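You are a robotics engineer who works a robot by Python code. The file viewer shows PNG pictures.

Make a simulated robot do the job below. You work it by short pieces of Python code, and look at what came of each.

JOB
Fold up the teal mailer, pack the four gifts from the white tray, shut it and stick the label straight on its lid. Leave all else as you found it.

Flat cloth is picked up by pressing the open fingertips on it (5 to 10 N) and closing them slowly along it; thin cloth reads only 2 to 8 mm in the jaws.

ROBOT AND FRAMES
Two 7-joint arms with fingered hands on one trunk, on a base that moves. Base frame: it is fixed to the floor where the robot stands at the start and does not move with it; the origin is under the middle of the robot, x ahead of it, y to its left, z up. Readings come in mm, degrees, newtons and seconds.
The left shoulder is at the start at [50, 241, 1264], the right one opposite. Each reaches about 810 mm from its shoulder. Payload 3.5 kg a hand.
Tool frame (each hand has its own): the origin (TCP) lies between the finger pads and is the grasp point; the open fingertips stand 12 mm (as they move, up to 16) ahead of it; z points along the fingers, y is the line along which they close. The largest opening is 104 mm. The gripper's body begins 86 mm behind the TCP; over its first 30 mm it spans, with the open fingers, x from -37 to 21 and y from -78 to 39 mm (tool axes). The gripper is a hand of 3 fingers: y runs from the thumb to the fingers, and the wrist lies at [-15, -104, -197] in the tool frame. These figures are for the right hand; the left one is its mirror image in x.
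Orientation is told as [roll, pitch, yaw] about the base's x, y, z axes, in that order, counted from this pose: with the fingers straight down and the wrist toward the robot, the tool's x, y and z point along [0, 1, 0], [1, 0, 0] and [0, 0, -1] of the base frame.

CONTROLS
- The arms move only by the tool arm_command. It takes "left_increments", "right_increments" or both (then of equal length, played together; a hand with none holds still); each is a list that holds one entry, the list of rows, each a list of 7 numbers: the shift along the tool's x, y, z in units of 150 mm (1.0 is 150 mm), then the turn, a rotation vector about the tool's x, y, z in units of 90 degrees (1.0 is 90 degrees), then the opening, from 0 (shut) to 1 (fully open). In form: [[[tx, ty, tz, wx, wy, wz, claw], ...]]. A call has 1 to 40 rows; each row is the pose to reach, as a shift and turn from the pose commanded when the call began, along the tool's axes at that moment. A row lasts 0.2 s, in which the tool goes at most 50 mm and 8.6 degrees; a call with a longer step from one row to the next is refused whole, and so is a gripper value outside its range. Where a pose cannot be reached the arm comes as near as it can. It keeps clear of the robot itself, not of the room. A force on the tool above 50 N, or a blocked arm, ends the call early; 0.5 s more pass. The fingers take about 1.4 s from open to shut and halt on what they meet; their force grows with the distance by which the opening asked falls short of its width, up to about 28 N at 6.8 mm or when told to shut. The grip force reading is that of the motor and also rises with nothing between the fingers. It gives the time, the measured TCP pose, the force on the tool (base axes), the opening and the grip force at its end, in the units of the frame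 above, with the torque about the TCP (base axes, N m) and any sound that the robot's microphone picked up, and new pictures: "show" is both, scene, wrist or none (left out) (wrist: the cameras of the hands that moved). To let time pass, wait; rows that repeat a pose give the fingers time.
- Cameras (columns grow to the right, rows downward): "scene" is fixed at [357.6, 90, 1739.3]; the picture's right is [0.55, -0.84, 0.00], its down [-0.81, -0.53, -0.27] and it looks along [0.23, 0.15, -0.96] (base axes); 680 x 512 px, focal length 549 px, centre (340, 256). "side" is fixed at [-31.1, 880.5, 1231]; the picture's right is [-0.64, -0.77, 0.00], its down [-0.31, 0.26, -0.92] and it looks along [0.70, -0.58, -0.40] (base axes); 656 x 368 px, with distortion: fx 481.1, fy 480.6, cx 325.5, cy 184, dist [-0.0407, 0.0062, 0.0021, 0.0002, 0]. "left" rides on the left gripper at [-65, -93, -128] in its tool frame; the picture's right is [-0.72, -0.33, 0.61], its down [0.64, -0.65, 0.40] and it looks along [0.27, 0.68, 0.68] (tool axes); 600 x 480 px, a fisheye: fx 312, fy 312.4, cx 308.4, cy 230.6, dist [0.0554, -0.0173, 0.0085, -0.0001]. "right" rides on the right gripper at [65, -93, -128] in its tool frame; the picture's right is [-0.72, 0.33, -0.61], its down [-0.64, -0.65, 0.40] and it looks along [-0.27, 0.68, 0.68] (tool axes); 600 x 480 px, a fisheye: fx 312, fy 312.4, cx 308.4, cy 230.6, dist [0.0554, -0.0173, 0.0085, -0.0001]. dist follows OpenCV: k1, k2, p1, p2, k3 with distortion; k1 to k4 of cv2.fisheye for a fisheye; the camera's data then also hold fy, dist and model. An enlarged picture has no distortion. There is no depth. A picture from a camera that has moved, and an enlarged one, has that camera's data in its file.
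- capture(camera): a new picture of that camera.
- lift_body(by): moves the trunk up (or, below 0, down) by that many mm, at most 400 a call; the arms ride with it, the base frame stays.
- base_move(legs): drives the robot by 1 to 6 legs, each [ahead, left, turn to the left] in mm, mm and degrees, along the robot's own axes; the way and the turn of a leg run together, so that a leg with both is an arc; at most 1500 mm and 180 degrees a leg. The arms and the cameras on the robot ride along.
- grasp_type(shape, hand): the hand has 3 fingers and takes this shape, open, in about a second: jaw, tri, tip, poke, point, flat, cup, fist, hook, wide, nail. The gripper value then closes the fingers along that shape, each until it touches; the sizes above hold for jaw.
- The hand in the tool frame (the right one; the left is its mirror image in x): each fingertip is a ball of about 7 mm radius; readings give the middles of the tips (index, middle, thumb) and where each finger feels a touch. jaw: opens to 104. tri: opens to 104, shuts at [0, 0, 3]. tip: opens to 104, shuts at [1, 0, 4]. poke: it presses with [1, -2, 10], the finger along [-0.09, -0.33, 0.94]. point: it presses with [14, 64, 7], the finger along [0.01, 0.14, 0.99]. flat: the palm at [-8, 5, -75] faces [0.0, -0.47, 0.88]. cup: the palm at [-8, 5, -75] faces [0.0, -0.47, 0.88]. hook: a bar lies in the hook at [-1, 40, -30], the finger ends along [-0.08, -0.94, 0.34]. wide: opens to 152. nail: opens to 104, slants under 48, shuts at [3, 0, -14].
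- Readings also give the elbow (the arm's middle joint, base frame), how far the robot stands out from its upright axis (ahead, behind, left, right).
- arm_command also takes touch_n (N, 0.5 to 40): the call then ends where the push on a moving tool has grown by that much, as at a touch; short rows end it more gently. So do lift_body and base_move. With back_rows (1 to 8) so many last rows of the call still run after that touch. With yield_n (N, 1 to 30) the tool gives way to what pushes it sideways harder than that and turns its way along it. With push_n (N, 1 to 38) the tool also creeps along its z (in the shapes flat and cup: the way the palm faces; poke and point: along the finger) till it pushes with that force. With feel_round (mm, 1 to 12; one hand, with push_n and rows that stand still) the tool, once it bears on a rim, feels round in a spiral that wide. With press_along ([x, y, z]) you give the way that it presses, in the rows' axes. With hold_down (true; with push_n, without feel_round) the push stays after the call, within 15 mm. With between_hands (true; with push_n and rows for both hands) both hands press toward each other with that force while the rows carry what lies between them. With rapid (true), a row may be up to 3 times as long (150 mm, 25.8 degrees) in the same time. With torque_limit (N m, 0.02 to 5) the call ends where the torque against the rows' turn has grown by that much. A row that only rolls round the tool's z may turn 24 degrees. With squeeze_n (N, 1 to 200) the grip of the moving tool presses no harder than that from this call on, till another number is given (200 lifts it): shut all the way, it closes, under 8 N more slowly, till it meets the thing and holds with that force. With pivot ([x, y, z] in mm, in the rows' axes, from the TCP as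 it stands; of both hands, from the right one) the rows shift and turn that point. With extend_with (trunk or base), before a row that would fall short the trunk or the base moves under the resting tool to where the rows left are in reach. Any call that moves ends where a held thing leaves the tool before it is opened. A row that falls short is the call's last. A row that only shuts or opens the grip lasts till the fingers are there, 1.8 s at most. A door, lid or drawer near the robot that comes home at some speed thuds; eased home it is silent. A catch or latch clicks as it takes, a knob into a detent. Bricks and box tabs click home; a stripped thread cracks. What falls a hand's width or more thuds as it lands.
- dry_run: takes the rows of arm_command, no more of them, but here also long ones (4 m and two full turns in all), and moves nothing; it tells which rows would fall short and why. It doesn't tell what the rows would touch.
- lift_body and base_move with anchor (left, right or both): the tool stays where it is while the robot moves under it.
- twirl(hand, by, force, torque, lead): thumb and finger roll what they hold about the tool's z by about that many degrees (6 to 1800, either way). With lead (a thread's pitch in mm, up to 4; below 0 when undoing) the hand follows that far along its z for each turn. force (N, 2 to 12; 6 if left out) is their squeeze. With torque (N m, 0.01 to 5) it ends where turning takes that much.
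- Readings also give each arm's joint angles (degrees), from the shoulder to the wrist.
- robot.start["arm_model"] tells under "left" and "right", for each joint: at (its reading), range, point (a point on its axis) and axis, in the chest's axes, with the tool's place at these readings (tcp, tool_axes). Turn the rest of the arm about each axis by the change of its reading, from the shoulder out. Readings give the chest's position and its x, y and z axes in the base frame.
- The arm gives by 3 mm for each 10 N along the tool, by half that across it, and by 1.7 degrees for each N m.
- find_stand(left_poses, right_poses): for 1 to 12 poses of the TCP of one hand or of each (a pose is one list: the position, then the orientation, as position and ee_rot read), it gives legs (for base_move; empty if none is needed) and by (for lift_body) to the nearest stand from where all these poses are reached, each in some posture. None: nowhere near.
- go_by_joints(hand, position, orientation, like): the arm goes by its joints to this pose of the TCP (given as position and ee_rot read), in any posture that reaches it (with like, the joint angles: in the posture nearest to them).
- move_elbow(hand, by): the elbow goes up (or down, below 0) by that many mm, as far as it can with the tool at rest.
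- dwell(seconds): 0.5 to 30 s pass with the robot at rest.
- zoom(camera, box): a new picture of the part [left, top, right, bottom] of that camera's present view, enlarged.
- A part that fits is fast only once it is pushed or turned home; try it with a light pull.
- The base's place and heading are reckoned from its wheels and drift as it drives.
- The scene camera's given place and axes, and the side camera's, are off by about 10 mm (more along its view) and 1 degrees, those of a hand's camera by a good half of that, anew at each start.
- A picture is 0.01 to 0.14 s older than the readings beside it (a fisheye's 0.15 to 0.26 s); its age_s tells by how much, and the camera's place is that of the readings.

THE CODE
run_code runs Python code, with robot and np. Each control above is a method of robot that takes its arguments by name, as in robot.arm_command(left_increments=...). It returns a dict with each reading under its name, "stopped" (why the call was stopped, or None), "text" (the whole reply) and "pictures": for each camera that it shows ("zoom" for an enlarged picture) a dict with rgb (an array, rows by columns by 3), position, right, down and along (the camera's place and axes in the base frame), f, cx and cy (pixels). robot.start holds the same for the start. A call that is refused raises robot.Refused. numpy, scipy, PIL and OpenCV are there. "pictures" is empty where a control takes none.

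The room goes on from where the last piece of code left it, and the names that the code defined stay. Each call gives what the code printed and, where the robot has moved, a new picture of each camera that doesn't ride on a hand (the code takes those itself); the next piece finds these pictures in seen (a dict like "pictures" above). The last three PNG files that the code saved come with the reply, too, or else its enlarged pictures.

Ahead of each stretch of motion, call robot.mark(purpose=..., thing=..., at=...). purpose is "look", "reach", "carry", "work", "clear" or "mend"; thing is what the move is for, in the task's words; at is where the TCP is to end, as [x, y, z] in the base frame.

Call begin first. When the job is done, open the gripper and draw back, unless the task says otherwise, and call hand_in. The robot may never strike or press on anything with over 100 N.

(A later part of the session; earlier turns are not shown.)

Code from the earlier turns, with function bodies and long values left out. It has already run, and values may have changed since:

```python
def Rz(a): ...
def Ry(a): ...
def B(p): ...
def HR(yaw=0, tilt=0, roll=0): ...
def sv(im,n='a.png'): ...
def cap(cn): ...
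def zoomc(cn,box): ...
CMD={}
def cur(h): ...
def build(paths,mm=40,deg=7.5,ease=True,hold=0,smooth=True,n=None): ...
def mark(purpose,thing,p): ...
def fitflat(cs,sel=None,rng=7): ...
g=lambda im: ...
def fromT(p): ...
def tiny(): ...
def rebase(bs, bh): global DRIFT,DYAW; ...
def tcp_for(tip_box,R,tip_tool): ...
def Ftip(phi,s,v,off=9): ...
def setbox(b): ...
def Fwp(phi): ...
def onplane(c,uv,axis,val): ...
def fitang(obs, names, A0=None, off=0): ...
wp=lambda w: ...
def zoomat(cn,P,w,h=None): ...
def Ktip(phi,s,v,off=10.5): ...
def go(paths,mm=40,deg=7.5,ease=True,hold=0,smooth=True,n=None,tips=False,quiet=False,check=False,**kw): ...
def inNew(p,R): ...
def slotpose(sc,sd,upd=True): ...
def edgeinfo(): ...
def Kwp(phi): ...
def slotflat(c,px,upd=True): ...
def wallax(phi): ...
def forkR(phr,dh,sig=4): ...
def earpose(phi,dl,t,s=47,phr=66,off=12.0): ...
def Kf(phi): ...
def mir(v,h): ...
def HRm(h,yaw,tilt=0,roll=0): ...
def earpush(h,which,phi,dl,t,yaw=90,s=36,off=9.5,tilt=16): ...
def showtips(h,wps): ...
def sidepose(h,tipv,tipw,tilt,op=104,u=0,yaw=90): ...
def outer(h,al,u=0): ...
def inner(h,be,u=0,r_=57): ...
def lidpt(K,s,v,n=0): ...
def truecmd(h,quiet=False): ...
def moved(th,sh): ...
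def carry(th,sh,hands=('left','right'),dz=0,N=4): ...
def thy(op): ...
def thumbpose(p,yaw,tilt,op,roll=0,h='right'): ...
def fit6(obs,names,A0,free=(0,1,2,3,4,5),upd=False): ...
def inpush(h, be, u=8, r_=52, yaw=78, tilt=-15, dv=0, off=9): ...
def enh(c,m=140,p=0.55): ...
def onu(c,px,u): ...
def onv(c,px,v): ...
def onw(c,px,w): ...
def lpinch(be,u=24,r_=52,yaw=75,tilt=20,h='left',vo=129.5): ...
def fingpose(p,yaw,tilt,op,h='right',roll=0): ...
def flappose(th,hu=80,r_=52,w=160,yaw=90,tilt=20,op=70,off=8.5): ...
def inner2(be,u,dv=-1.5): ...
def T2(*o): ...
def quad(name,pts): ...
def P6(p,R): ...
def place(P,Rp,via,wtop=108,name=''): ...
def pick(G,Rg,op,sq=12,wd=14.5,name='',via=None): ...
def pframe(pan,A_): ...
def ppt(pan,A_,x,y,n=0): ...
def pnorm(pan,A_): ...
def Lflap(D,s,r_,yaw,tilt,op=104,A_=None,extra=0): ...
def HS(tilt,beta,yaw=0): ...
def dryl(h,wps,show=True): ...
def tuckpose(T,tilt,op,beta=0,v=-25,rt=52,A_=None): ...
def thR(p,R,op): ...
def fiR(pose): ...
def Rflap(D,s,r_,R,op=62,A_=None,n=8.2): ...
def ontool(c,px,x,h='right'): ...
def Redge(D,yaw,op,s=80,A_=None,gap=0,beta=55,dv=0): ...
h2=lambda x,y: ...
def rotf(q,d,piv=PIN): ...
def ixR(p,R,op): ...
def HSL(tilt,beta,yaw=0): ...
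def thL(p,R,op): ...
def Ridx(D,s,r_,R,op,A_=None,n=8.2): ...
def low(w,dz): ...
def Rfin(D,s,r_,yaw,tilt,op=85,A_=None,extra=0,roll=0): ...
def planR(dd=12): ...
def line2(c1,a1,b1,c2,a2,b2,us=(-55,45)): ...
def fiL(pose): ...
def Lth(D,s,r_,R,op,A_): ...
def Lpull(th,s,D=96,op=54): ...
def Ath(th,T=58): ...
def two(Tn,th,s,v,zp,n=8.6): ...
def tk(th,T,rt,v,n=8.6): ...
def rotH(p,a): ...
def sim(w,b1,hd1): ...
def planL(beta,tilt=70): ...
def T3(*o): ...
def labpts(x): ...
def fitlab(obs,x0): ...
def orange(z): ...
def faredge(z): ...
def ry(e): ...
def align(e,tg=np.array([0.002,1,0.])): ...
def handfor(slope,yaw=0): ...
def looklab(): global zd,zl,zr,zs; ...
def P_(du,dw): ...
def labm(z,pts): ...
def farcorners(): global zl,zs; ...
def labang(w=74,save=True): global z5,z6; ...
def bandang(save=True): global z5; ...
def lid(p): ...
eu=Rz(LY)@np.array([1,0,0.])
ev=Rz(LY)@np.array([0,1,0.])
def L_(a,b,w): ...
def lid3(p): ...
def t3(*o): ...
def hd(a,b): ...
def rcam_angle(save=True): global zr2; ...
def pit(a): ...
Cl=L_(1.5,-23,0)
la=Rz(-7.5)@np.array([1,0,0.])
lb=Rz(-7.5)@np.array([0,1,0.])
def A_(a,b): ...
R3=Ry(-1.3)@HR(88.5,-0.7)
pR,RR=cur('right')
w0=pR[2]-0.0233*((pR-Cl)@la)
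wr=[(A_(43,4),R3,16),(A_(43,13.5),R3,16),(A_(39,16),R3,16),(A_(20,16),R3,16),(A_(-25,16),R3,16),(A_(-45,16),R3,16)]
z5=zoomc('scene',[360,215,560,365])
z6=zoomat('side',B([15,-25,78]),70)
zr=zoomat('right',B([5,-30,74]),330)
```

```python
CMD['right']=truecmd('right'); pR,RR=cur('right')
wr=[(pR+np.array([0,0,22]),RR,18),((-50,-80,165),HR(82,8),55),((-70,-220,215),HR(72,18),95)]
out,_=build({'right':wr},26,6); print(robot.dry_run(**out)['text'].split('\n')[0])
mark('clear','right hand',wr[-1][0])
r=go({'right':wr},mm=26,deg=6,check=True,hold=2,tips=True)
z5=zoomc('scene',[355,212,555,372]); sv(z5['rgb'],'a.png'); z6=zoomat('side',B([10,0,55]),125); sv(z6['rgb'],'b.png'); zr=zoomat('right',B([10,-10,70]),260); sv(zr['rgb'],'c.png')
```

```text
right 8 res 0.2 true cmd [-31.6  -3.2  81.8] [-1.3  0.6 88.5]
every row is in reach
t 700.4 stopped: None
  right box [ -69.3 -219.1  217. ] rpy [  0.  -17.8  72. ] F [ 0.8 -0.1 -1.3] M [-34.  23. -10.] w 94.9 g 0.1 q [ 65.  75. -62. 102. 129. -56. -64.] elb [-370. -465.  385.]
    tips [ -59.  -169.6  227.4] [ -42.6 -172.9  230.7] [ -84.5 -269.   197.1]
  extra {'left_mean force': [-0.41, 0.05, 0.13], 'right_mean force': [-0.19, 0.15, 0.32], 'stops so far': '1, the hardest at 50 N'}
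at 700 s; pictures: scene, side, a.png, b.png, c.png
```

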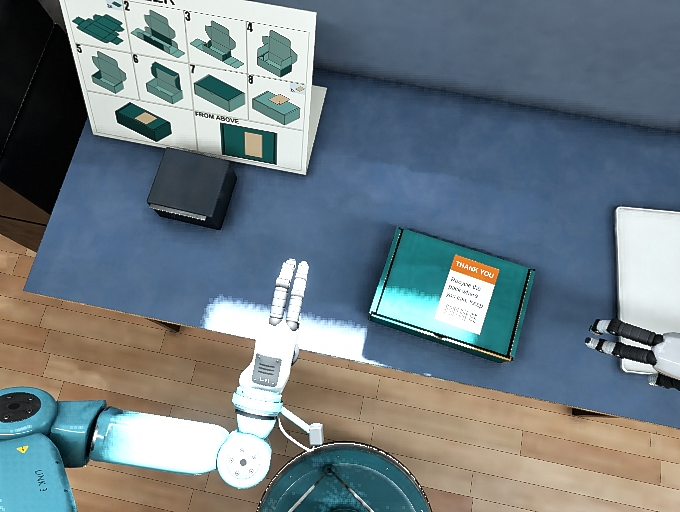

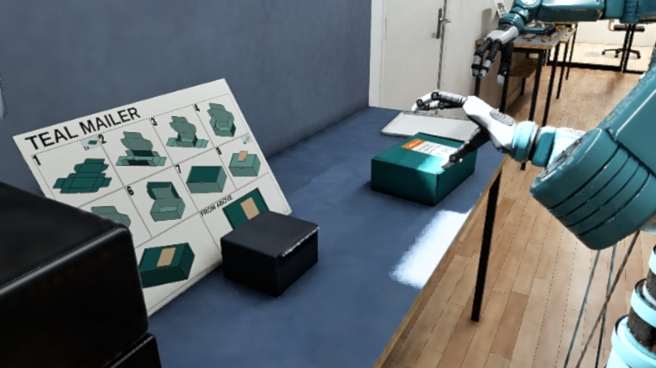

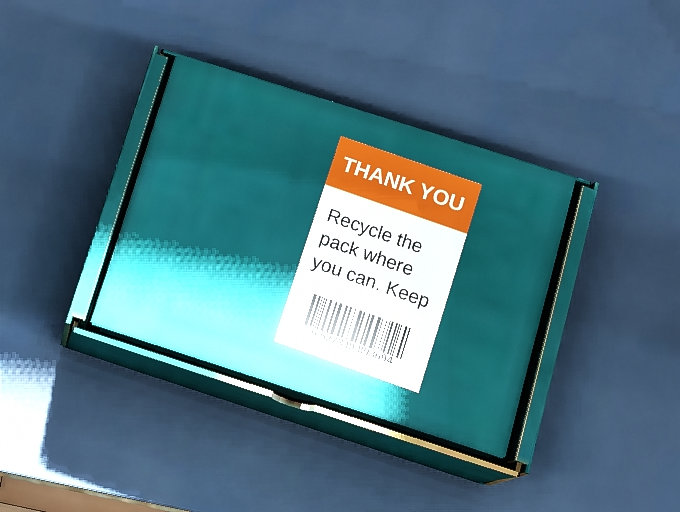

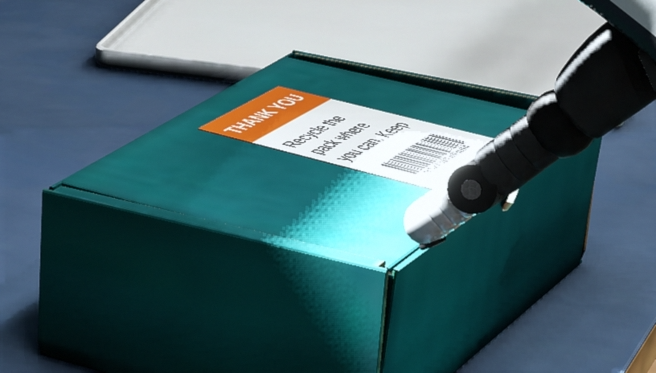

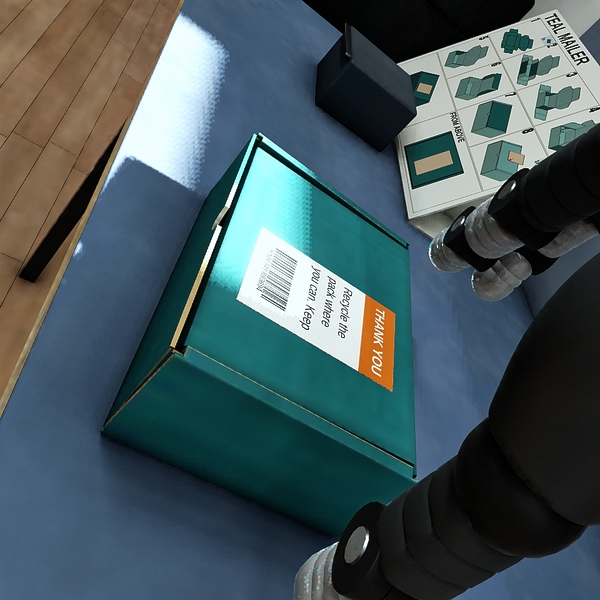

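```python
Lq=np.array([onw(z5,p,w) for p,w in (((340,136),74),((482,184),74),((420,393),71.3),((275,342),71.3))])
Bq=np.array([onw(z5,p,w) for p,w in (((175,56),74),((582,186),74),((507,457),70.5),((91,322),70.5))])
def ang(Q): return np.array([hd(Q[3],Q[0]),hd(Q[2],Q[1]),hd(Q[1],Q[0])-90,hd(Q[2],Q[3])-90])
print('label',ang(Lq),'lid',ang(Bq),'diff',(ang(Lq)-ang(Bq)).mean().round(2),'offset',((Lq.mean(0)-Bq.mean(0))@np.array([eu,ev]).T).round(1))
z6=zoomat('side',B(L_(0,-23,73)),60); zr=zoomat('right',B(L_(0,-23,73)),95)
sv(z6['rgb'],'a.png'); sv(zr['rgb'],'b.png')
sv(np.hstack([robot.start['pictures']['scene']['rgb'],cap('scene')['rgb']]),'c.png')
```

```text
label [-6.8 -7.  -7.  -7. ] lid [-5.5 -6.8 -6.1 -5.5] diff -1.03 offset [  1.6 -21.8]
at 700 s; pictures: a.png, b.png, c.png
```

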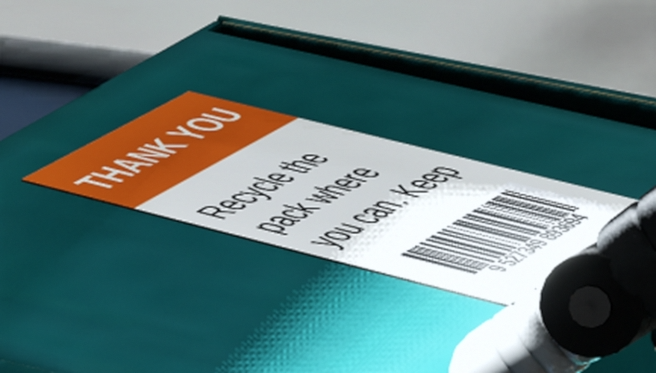

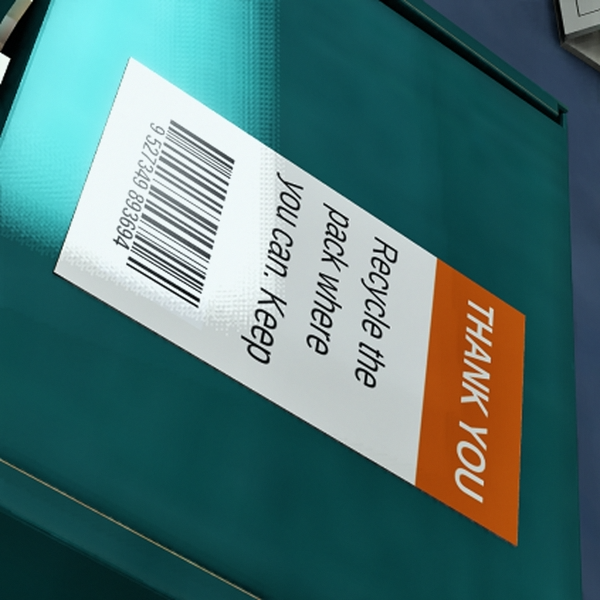

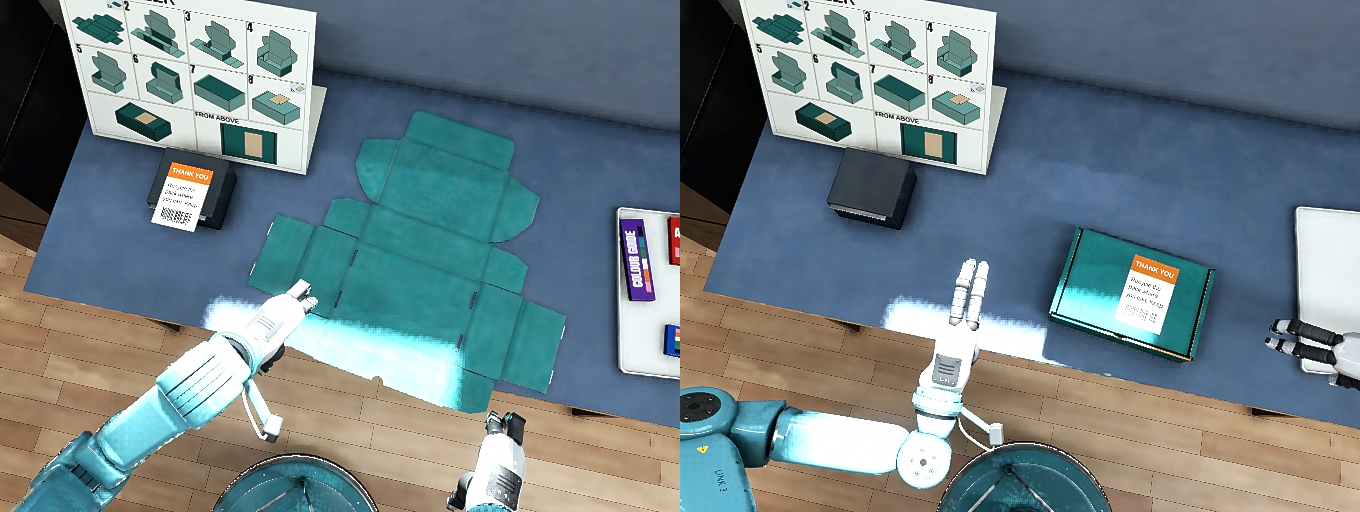

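Request:
hand_in()

```text
Handed in.
```

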